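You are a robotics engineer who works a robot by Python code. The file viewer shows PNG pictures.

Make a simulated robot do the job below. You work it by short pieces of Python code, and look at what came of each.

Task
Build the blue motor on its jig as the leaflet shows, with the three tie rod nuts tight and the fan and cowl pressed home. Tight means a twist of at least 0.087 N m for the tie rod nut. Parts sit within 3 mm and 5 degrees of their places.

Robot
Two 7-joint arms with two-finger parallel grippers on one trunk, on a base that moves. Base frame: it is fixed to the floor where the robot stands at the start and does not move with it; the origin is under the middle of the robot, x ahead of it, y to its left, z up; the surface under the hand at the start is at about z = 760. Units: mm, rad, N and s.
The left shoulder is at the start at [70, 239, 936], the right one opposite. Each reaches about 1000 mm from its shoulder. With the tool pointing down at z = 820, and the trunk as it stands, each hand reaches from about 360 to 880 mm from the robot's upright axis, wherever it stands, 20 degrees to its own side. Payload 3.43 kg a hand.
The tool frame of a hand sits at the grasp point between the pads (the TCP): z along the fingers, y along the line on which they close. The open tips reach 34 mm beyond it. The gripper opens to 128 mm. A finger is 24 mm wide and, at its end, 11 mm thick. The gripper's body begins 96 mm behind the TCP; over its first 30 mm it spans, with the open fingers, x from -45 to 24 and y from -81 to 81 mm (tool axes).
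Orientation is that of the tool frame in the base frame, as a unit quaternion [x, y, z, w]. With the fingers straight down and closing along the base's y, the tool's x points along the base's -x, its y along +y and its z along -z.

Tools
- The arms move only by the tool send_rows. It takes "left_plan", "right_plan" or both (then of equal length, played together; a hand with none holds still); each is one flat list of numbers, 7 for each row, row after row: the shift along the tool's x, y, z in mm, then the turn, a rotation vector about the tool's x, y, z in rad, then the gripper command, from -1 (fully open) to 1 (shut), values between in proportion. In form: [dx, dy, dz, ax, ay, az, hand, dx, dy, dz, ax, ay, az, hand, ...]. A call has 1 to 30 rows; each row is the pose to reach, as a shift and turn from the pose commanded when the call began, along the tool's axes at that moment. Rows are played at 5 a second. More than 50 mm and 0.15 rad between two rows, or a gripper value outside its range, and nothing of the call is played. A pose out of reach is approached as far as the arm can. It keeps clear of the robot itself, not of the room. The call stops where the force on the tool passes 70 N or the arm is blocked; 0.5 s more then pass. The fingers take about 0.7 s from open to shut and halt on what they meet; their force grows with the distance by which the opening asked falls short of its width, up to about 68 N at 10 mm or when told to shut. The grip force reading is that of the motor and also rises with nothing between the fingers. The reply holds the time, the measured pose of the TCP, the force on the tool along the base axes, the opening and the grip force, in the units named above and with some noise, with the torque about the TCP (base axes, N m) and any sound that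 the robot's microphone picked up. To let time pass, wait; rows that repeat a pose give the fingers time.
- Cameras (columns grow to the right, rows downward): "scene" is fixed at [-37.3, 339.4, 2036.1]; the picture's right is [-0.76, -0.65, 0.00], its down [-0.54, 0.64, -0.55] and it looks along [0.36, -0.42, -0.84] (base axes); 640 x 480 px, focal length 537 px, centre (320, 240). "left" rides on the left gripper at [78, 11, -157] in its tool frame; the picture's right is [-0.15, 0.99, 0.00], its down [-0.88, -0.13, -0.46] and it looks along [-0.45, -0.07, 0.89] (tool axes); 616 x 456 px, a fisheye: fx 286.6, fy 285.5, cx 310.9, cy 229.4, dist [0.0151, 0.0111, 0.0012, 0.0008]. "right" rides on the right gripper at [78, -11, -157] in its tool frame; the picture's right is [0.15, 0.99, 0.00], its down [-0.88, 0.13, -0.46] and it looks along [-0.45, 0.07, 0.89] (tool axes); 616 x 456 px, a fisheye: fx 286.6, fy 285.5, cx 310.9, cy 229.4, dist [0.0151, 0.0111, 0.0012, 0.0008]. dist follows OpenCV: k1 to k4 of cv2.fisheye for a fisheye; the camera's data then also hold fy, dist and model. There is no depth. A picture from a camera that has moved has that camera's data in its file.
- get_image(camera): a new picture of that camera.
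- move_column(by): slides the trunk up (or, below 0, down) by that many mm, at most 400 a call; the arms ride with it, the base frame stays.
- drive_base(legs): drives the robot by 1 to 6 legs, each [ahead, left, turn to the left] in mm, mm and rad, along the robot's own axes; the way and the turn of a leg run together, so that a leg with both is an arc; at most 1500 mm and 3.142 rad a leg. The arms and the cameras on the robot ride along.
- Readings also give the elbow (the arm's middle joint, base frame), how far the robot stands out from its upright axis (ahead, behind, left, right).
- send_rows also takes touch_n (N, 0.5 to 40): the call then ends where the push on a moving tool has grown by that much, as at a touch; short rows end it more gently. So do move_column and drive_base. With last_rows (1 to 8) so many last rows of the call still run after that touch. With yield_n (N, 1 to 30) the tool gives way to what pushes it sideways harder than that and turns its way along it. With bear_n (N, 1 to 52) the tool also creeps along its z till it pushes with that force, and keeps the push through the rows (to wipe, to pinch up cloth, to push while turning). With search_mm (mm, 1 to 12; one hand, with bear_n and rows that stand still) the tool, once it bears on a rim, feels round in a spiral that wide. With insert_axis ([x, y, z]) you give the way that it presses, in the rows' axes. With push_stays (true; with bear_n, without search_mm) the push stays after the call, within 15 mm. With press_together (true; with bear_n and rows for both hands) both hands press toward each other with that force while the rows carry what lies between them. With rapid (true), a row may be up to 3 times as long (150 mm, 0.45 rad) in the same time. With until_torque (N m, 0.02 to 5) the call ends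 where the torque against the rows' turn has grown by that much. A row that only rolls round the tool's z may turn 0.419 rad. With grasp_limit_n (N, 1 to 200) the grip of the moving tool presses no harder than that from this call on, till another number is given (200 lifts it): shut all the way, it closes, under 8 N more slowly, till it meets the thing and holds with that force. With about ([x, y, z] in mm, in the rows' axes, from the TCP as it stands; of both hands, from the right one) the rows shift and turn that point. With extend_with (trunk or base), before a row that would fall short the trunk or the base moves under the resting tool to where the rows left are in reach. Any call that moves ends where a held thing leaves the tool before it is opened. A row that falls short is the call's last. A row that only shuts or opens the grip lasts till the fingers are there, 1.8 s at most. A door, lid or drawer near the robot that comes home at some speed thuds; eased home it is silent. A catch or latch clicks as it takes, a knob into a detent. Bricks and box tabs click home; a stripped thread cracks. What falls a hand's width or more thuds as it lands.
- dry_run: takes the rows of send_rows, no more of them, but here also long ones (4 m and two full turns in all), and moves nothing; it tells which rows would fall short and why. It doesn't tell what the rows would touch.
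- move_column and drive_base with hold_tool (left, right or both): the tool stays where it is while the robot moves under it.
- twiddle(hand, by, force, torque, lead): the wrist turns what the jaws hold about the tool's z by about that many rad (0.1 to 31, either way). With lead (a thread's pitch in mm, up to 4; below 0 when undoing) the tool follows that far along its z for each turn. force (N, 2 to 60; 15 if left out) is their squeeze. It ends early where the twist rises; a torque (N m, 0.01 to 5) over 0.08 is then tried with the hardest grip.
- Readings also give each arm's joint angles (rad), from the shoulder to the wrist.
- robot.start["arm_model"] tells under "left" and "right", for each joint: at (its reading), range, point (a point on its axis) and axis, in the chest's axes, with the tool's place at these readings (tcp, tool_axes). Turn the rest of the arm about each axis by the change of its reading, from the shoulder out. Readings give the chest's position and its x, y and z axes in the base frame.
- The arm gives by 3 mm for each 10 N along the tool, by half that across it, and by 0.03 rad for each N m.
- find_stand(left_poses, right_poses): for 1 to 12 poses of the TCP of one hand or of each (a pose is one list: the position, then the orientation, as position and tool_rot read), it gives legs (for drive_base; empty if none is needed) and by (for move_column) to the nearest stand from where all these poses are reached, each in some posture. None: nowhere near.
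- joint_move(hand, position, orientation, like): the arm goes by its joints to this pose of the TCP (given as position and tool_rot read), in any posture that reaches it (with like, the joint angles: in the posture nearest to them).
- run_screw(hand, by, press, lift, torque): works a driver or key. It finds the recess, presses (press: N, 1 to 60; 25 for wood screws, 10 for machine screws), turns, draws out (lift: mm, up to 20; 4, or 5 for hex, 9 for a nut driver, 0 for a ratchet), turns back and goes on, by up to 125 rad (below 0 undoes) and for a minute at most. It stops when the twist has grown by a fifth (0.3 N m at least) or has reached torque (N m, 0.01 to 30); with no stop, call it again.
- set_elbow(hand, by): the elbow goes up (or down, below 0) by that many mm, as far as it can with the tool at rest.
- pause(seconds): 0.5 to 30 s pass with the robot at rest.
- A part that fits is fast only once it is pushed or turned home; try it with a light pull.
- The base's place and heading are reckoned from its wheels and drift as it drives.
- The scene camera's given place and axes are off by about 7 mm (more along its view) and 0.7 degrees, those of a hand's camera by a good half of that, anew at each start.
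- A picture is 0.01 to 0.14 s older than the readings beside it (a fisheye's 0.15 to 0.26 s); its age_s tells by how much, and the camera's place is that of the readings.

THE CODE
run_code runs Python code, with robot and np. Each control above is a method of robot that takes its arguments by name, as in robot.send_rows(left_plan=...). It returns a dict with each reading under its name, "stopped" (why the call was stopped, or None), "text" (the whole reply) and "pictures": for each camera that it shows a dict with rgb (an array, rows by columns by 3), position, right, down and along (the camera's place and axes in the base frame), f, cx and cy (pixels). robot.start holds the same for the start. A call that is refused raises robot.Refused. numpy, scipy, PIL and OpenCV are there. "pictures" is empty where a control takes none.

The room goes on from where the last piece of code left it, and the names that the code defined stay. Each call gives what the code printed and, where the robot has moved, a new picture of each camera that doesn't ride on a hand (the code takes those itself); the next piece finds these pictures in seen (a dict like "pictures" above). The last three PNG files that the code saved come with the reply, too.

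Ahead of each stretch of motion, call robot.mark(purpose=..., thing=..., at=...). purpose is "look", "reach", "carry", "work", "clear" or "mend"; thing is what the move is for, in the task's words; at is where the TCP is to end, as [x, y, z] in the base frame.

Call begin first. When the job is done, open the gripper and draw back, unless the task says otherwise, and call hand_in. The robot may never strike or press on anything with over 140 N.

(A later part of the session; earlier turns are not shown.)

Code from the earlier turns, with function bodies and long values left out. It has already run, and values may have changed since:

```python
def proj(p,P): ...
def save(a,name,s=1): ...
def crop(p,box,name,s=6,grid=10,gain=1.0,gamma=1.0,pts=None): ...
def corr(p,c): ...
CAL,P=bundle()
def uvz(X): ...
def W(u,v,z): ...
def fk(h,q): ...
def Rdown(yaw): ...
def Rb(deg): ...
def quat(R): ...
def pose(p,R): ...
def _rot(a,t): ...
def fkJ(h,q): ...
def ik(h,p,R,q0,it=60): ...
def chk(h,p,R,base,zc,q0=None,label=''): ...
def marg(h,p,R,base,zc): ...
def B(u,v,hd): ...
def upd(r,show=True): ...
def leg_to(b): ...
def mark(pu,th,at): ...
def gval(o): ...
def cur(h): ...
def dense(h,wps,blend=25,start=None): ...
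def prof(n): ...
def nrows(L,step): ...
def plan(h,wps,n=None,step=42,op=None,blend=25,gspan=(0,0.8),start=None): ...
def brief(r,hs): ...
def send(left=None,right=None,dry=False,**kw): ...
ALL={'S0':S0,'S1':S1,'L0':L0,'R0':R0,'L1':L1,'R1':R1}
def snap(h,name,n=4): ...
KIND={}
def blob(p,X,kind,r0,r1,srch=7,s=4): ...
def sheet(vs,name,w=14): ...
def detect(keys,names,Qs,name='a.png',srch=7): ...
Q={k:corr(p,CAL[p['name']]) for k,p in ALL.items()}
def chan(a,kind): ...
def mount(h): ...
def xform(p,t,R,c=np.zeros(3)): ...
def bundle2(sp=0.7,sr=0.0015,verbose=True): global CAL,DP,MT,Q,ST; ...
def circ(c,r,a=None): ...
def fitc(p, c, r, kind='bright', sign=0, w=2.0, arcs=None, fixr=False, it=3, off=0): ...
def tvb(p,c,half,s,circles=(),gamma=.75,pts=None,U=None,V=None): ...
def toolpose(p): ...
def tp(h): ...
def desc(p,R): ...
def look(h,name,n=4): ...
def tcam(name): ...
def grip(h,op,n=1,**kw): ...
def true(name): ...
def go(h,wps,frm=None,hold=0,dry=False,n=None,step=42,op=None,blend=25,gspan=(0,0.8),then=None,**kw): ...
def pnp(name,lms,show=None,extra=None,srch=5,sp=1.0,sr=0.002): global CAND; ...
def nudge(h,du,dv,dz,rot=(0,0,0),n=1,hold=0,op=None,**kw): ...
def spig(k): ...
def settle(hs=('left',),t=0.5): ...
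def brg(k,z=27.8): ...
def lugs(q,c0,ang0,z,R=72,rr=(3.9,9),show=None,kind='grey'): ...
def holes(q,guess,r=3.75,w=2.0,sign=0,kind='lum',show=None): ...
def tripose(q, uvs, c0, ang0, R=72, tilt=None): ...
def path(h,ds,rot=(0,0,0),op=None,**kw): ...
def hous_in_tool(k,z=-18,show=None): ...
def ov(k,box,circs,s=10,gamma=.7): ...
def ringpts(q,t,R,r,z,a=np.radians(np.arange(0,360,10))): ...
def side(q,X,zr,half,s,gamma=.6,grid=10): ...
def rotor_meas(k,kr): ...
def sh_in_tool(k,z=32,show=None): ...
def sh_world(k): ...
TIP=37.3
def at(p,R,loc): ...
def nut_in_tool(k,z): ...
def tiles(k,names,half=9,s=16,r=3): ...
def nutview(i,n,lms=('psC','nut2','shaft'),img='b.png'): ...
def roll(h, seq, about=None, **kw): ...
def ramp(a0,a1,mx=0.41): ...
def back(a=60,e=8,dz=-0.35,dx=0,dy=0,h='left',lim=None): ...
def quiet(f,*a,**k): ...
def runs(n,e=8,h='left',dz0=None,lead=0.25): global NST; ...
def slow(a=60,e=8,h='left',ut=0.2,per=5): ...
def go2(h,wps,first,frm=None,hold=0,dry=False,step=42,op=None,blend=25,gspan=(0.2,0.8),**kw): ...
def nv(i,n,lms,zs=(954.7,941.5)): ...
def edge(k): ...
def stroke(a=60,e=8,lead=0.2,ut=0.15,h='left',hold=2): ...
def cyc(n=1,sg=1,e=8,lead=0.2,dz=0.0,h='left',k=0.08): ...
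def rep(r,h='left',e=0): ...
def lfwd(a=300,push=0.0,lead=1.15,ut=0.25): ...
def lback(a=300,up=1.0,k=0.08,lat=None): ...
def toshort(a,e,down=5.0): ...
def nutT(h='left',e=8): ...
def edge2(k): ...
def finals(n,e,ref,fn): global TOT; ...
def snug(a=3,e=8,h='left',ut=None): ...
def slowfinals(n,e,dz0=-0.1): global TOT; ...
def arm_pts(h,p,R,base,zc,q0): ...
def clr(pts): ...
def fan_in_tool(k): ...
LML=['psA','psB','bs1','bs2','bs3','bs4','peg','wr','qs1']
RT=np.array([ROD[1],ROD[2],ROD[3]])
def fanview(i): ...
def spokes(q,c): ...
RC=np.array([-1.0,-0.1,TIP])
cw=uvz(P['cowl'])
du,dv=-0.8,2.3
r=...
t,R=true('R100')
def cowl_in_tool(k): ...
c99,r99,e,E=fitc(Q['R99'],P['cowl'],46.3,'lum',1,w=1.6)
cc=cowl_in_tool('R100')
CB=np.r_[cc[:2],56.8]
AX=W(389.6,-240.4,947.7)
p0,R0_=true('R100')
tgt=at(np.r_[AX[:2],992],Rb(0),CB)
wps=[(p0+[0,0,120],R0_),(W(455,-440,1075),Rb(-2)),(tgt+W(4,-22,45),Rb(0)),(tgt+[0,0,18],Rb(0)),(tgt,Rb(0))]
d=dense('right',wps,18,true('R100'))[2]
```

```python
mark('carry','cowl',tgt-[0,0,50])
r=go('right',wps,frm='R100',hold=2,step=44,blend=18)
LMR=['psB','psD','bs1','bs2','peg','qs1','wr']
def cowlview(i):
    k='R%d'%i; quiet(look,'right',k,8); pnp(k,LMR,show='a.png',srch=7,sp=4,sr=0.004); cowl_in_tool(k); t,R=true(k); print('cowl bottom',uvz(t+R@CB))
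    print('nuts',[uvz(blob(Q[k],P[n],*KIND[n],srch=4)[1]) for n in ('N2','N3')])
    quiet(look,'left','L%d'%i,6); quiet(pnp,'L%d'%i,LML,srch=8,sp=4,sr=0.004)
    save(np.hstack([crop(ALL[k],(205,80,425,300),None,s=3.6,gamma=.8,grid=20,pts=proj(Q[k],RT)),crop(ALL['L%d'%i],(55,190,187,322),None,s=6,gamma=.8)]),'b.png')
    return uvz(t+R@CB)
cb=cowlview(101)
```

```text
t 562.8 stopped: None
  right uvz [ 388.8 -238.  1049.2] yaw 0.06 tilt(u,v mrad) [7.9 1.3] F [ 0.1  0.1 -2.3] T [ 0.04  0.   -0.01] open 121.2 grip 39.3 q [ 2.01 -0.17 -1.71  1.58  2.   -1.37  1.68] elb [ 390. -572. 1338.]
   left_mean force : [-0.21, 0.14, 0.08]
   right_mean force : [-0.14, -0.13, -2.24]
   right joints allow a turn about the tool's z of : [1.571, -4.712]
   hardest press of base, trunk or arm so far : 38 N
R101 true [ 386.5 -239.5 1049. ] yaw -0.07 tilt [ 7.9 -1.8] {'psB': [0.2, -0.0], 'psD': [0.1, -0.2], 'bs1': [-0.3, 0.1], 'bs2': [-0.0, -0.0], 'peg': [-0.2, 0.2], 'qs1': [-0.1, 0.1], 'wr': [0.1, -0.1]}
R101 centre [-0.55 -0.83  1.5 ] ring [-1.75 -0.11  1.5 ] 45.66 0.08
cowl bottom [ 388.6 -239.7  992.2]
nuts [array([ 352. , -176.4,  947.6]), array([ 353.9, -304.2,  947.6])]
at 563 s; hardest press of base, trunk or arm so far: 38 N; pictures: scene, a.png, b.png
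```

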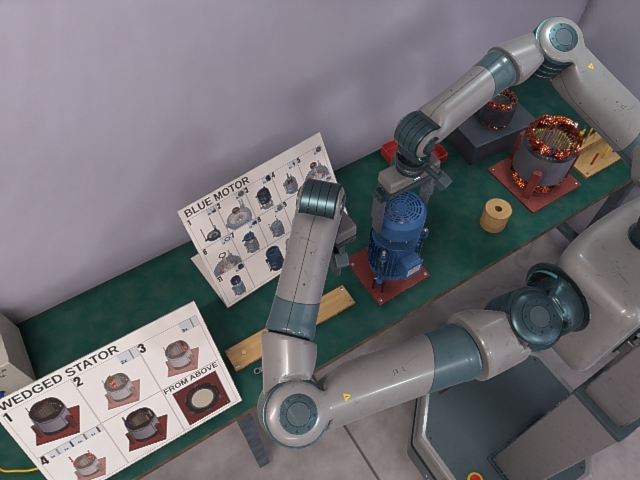

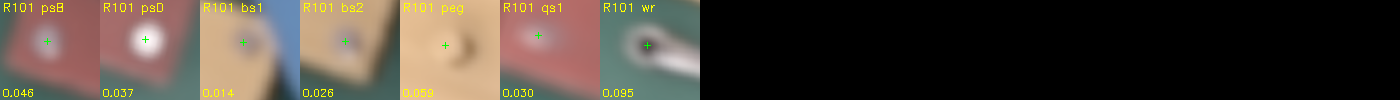

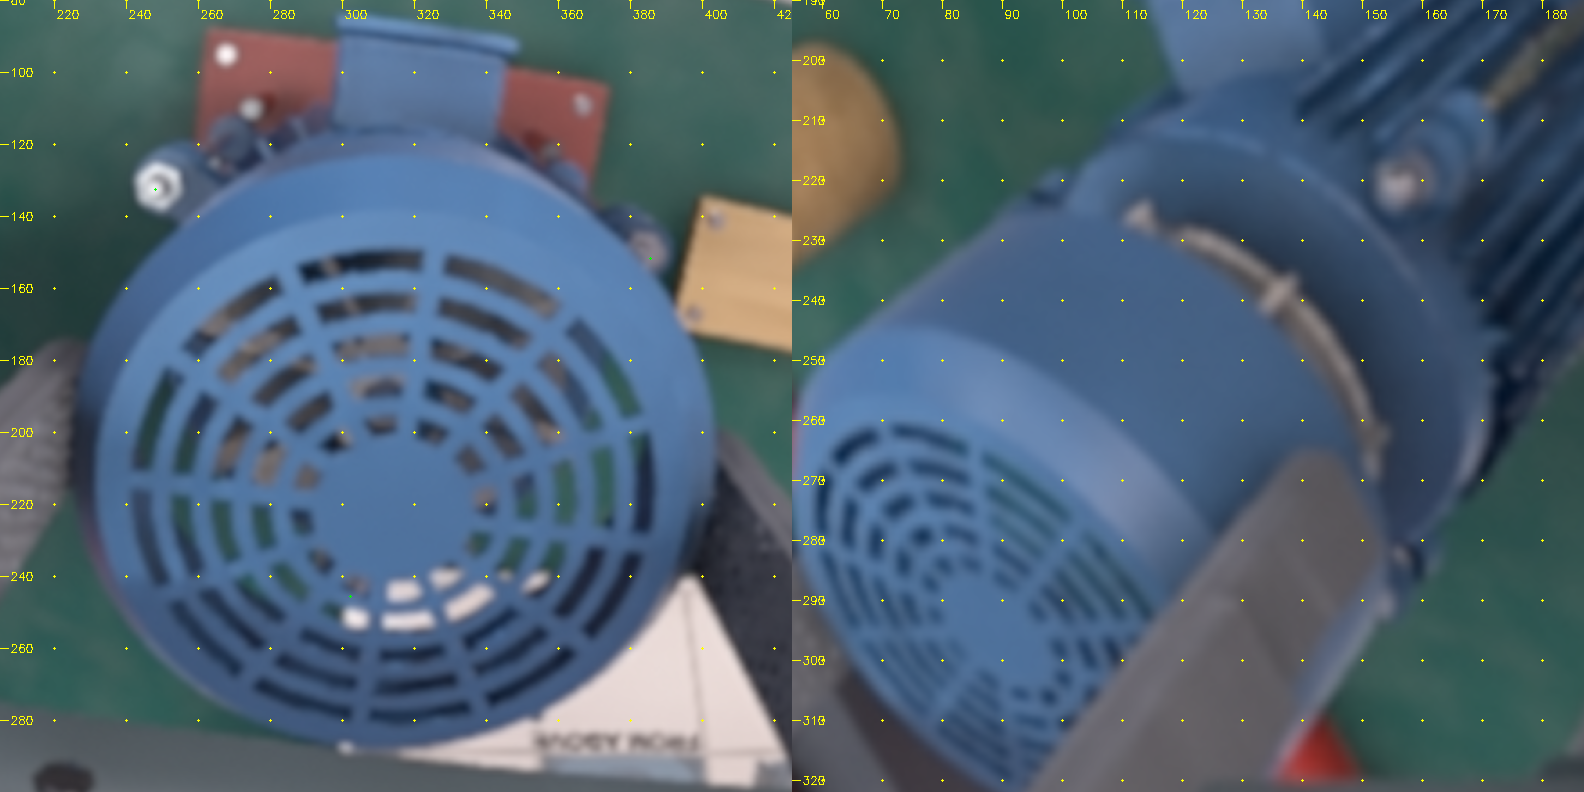

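```python
tgt=at(np.r_[AX[:2],951.5],Rb(0),CB)
r=go('right',[(tgt,Rb(0))],frm='R101',hold=2,step=14)
cb=cowlview(102)
```

```text
t 564.2 stopped: None
  right uvz [ 387.8 -238.5 1006.8] yaw 0.63 tilt(u,v mrad) [-2.  -0.3] F [ 0.3 -0.2 -2. ] T [ 0.01 -0.02  0.  ] open 121.2 grip 39.6 q [ 1.95 -0.18 -1.75  1.6   1.94 -1.32  1.7 ] elb [ 400. -574. 1313.]
   left_mean force : [-0.35, -0.24, -0.07]
   right_mean force : [0.09, -0.26, -2.04]
   right joints allow a turn about the tool's z of : [1.571, -4.712]
   hardest press of base, trunk or arm so far : 38 N
R102 true [ 387.1 -240.1 1008.1] yaw 0.37 tilt [-3.4  0.6] {'psB': [0.2, -0.1], 'psD': [-0.2, -0.1], 'bs1': [0.2, -0.0], 'bs2': [-0.0, -0.1], 'peg': [-0.2, 0.2], 'qs1': [0.1, 0.1], 'wr': [-0.1, 0.0]}
R102 centre [-2.39 -0.19  1.5 ] ring [-1.74 -0.16  1.5 ] 45.57 0.08
cowl bottom [ 388.6 -240.3  951.3]
nuts [array([ 352.5, -174.5,  947.6]), array([ 354.4, -303.9,  947.6])]
at 564 s; hardest press of base, trunk or arm so far: 38 N; pictures: scene, a.png, b.png
```

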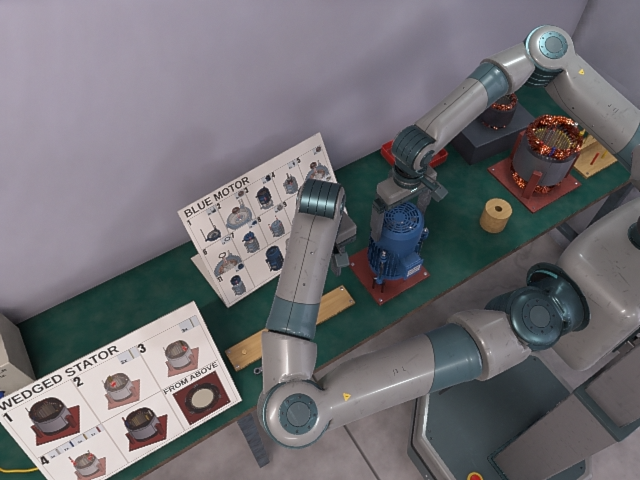

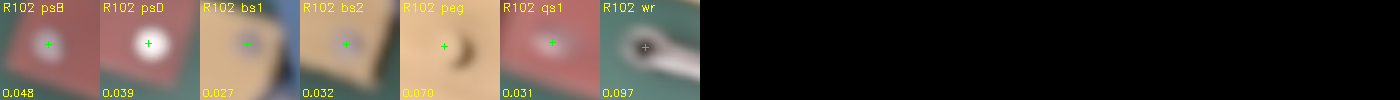

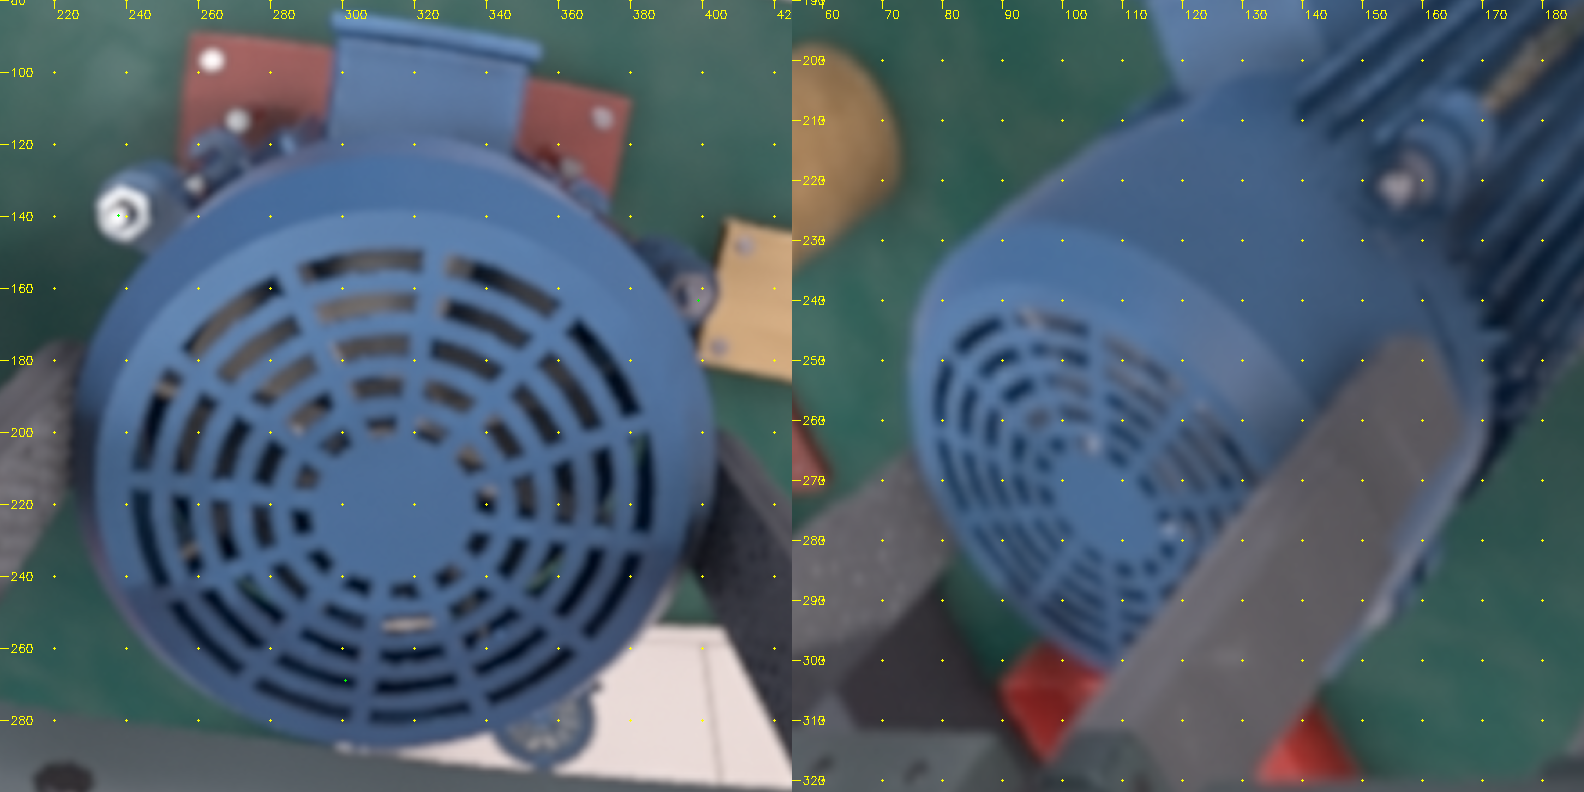

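```python
du,dv=1.1,0.1
r=path('right',[(du,dv,z) for z in (-0.5,-2,-3.5,-5,-6.5,-8,-9.5,-11,-12.5,-13.5,-13.5,-13.5)],touch_n=7)
cb=cowlview(103)
```

```text
t 566.5 stopped: stopped in row 9 (right hand): the force on the tool changed by as much as was asked; the commanded pose now lies on the row's line, as far along as the tool got
  right uvz [ 388.2 -238.4  998.6] yaw 0.63 tilt(u,v mrad) [ 0.3 -2. ] F [-1.9  0.6 -2.5] T [ 0.02 -0.2   0.15] open 121.2 grip 39.3 q [ 1.94 -0.18 -1.76  1.6   1.93 -1.32  1.7 ] elb [ 401. -573. 1312.]
   right joints allow a turn about the tool's z of : [1.571, -4.712]
   heard : snap
   hardest press of base, trunk or arm so far : 38 N
   stopped in row 9 (right hand) : the force on the tool changed by as much as was asked; the commanded pose now lies on the row's line, as far along as the tool got
R103 true [ 388.1 -239.8 1000.3] yaw 0.43 tilt [-2.5 -2.1] {'psB': [0.1, 0.1], 'psD': [-0.1, -0.1], 'bs1': [0.1, 0.0], 'bs2': [-0.1, -0.1], 'peg': [0.0, 0.0], 'qs1': [0.0, 0.1], 'wr': [-0.1, 0.1]}
R103 centre [-2.55 -0.29  1.5 ] ring [-1.73 -0.18  1.5 ] 45.62 0.08
cowl bottom [ 389.6 -240.1  943.5]
nuts [array([ 353.1, -177.9,  947.6]), array([ 354. , -303.8,  947.6])]
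at 567 s; hardest press of base, trunk or arm so far: 38 N; pictures: scene, a.png, b.png
```

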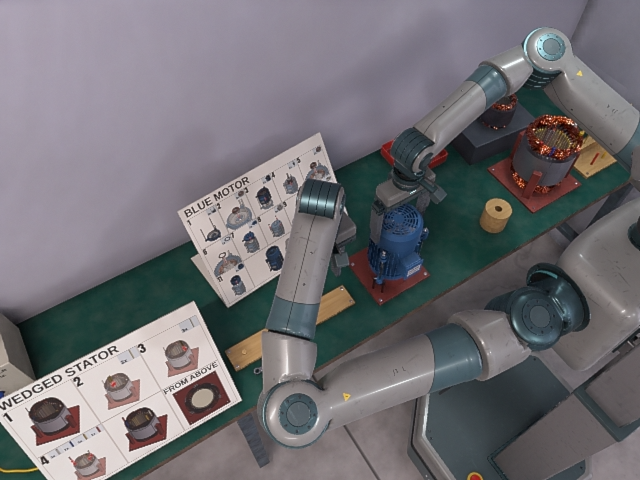

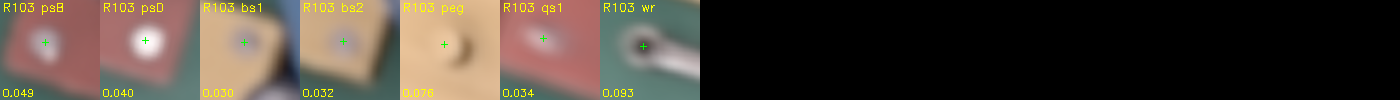

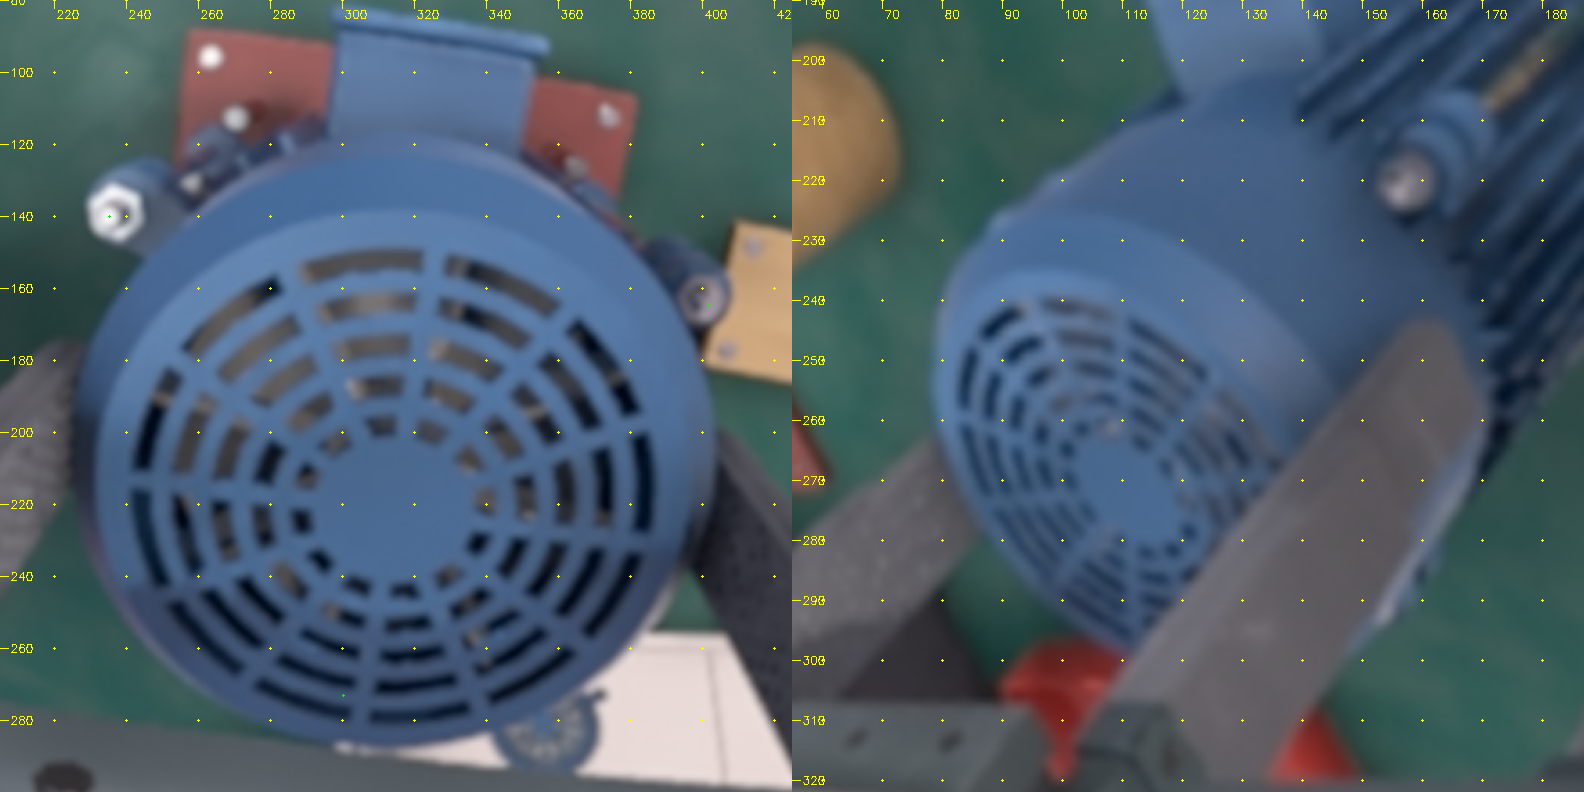

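```python
mark('work','cowl',cur('right')[0]-[0,0,1])
r=path('right',[(0,0,z) for z in (-3,-7,-11,-11,-11,-11)])
cb=cowlview(104)
Fz=r['right_mean force'][2]
sunk=943.5-cb[2]
up=11-max(sunk,0)+2.5
r=path('right',[(0,0,z) for z in (up*.35,up*.7,up-1,up,up,up,up)])
cb=cowlview(105)
```

```text
t 568.0 stopped: None
  right uvz [ 388.1 -238.4  998.6] yaw 0.63 tilt(u,v mrad) [0. 0.] F [-1.1  1.  21.2] T [-0.19 -0.15  0.17] open 121.2 grip 39.6 q [ 1.93 -0.18 -1.76  1.6   1.93 -1.32  1.7 ] elb [ 400. -569. 1309.]
   left_mean force : [-0.03, -0.02, 0.11]
   right_mean force : [-0.16, 1.02, 20.89]
   right joints allow a turn about the tool's z of : [1.396, -4.712]
   hardest press of base, trunk or arm so far : 38 N
R104 true [ 388.  -239.7 1000.3] yaw 0.44 tilt [-1.3 -2.1] {'psB': [0.0, 0.1], 'psD': [-0.1, -0.1], 'bs1': [0.2, 0.1], 'bs2': [-0.2, -0.1], 'peg': [-0.0, -0.1], 'qs1': [-0.0, -0.0], 'wr': [-0.1, 0.1]}
R104 centre [-2.54 -0.26  1.5 ] ring [-1.73 -0.19  1.5 ] 45.61 0.08
cowl bottom [ 389.6 -240.   943.5]
nuts [array([ 353.1, -177.8,  947.6]), array([ 354. , -303.7,  947.6])]
t 569.5 stopped: None
  right uvz [ 388.2 -238.4  998.6] yaw 0.63 tilt(u,v mrad) [-2.  -0.3] F [ -0.1   2.6 -11.6] T [-0.23 -0.25  0.09] open 121.2 grip 39.1 q [ 1.93 -0.18 -1.76  1.61  1.93 -1.32  1.7 ] elb [ 400. -574. 1311.]
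   left_mean force : [0.26, -0.11, -0.24]
   right_mean force : [0.44, 1.8, -10.33]
   right joints allow a turn about the tool's z of : [1.571, -4.712]
   hardest press of base, trunk or arm so far : 38 N
R105 true [ 388.  -239.8 1000.3] yaw 0.43 tilt [-2.7 -1.9] {'psB': [0.1, 0.1], 'psD': [-0.0, -0.1], 'bs1': [0.0, 0.0], 'bs2': [-0.1, -0.3], 'peg': [0.1, 0.1], 'qs1': [-0.0, 0.0], 'wr': [-0.1, 0.1]}
R105 centre [-2.54 -0.29  1.5 ] ring [-1.74 -0.18  1.5 ] 45.63 0.08
cowl bottom [ 389.5 -240.1  943.5]
nuts [array([ 353. , -178. ,  947.6]), array([ 354. , -303.8,  947.6])]
at 570 s; hardest press of base, trunk or arm so far: 38 N; pictures: scene, a.png, b.png
```

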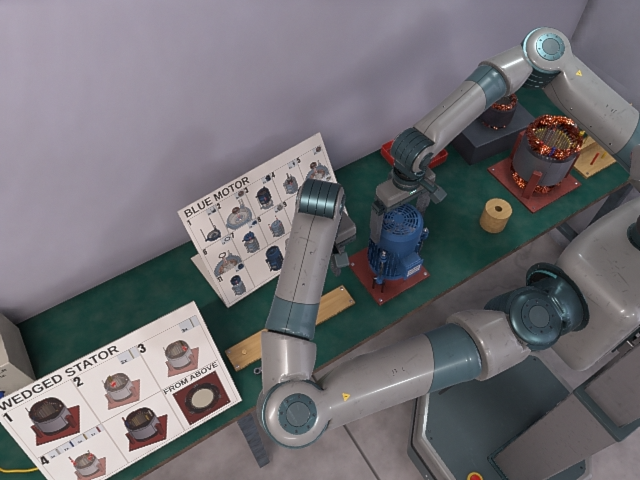

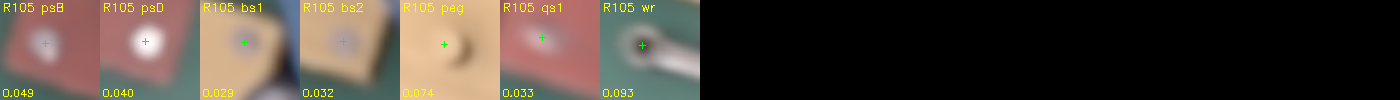

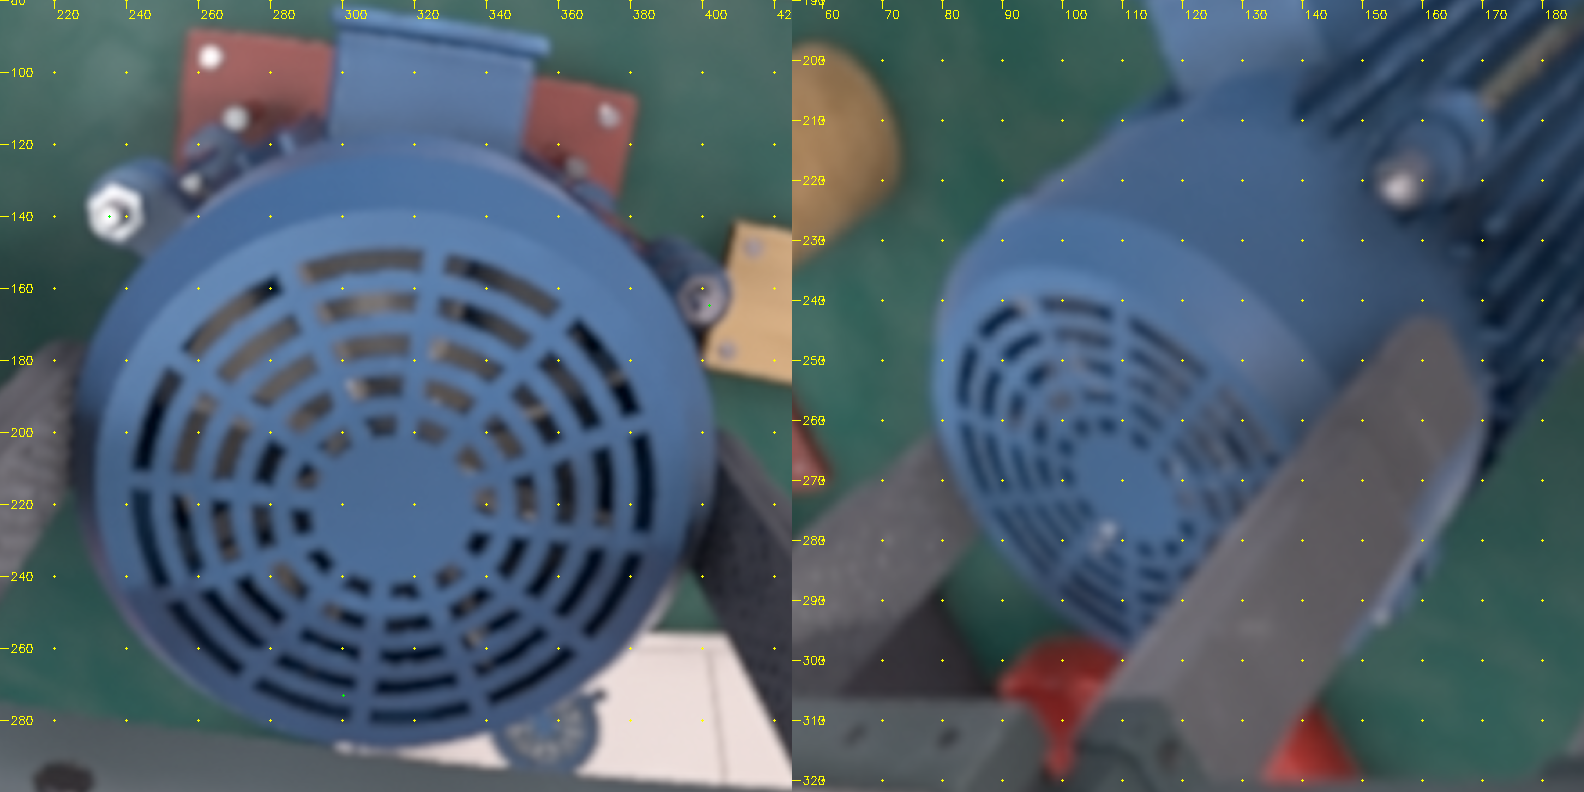

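```python
p0,R0_=true('R105')
wps=[(p0+[0,0,75],R0_),(W(400,-470,1085),Rb(0))]
mark('clear','cowl',wps[-1][0])
r=go2('right',wps,128,frm='R105',op=128,hold=2,step=42,blend=12)
look('right','R106',8); pnp('R106',['psC','psD','qs1','qs2','qs3'],srch=7,sp=4,sr=0.004)
look('left','L106',8); pnp('L106',LML,srch=8,sp=4,sr=0.004)
look('scene','S106',6)
save(np.hstack([crop(ALL['R106'],(390,90,590,290),None,s=4.5,gamma=.75,grid=0),crop(ALL['L106'],(50,130,250,330),None,s=4.5,gamma=.75,grid=0)]),'a.png')
save(np.vstack([np.hstack([tvb(Q[k],P[n],11,14,gamma=.9) for k in ('L83','L84','L88','R95','R105')]) for n in ('N2','N3')]),'b.png')
save(np.hstack([ALL['S0']['rgb'],ALL['S106']['rgb']]),'c.png',1.45)
```

```text
13 rows
t 573.4 stopped: None
  right uvz [ 400.9 -468.8 1086.5] yaw 0.06 tilt(u,v mrad) [-0.3  2. ] F [-0.3 -0.8  0. ] T [-0.    0.01  0.02] open 128.2 grip 0.1 q [ 2.04  0.38 -1.68  2.02  2.   -1.44  1.6 ] elb [ 380. -808. 1352.]
   left_mean force : [0.17, 0.25, 0.44]
   right_mean force : [0.02, -0.42, -0.03]
   right joints allow a turn about the tool's z of : [2.094, -4.712]
   hardest press of base, trunk or arm so far : 38 N
R106 tool by cam [ 402.1 -468.8 1086.7] yaw -0.05 tilt [3.  1.7]
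R106 true [ 399.3 -467.7 1086.7] yaw -0.14 tilt [-1.4 -1. ] {'psC': [-0.3, -0.5], 'psD': [0.4, 0.3], 'qs1': [0.2, 0.2], 'qs2': [-0.1, -0.3], 'qs3': [-0.3, 0.1]}
L106 tool by cam [ 326.2   18.4 1080.3] yaw 0.15 tilt [ 1.3 -5.8]
L106 true [ 324.6   15.9 1079.5] yaw 0.05 tilt [ 3.6 -5.4] {'psA': [-0.0, 1.0], 'psB': [0.2, -0.5], 'bs1': [-0.0, 0.1], 'bs2': [0.0, -0.1], 'bs3': [0.2, 0.5], 'bs4': [-0.0, -0.0], 'peg': [-0.2, -0.5], 'wr': [-0.2, 0.0], 'qs1': [0.0, 0.1]}
at 573 s; hardest press of base, trunk or arm so far: 38 N; pictures: scene, a.png, b.png, c.png
```

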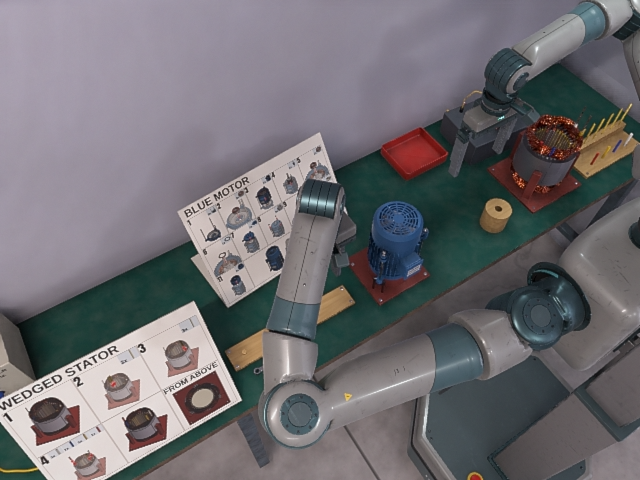

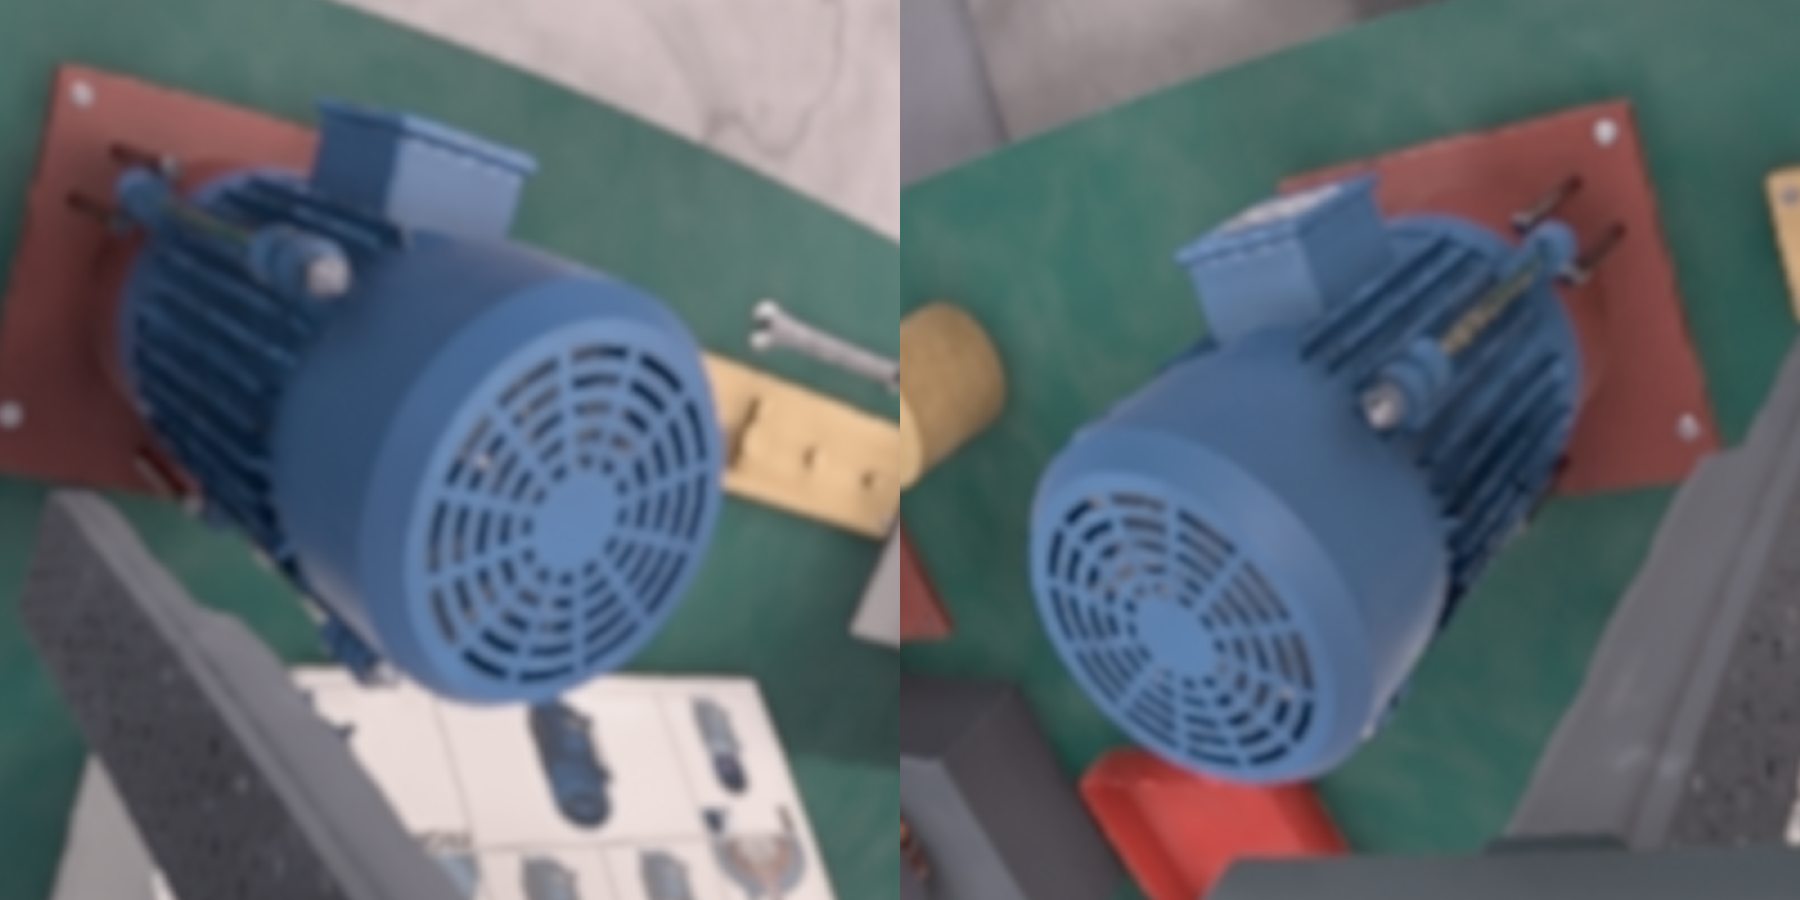

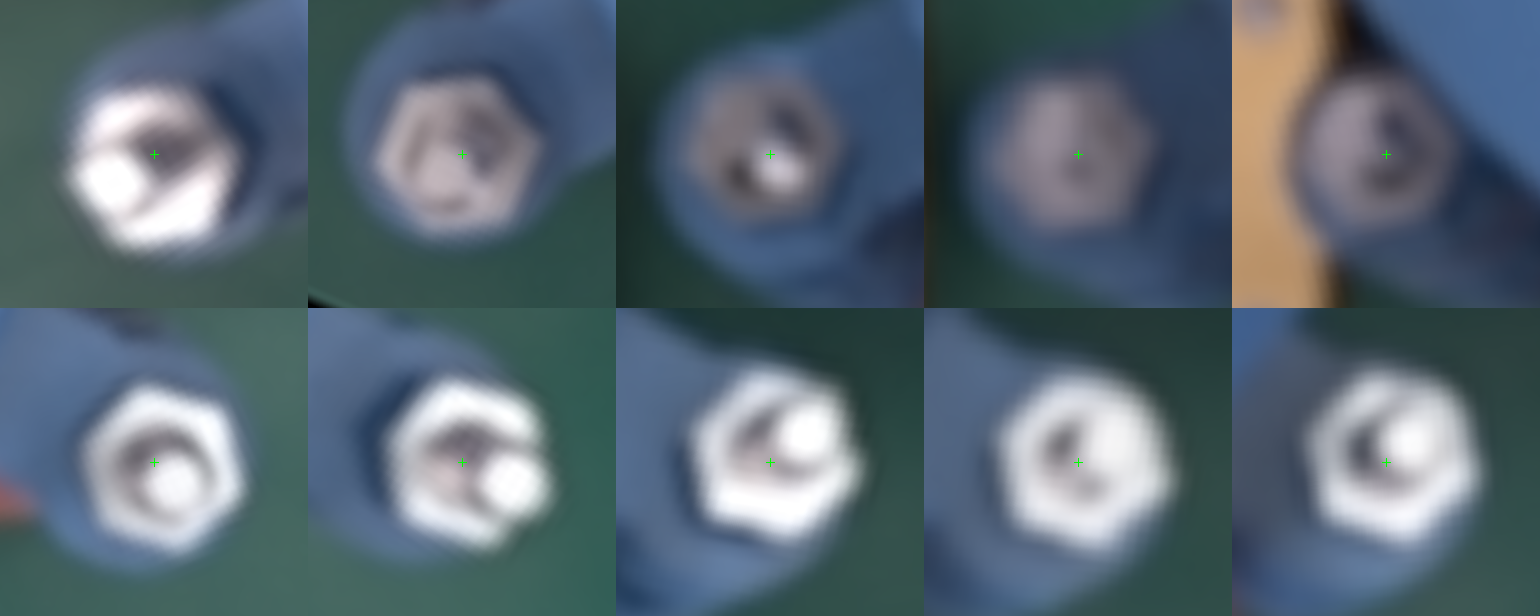

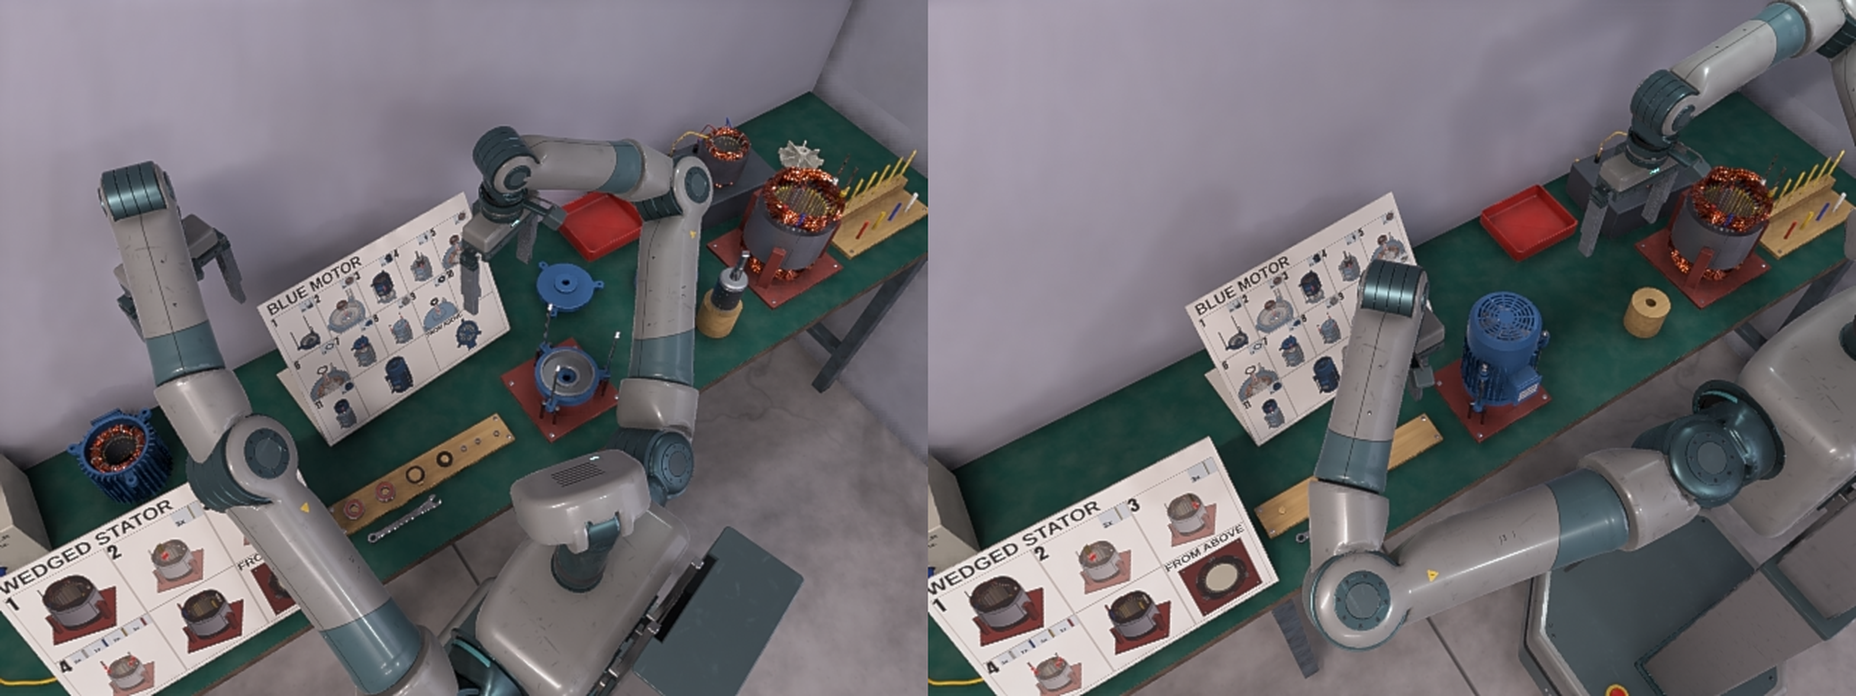

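Request:
hand_in()

```text
Handed in.
```

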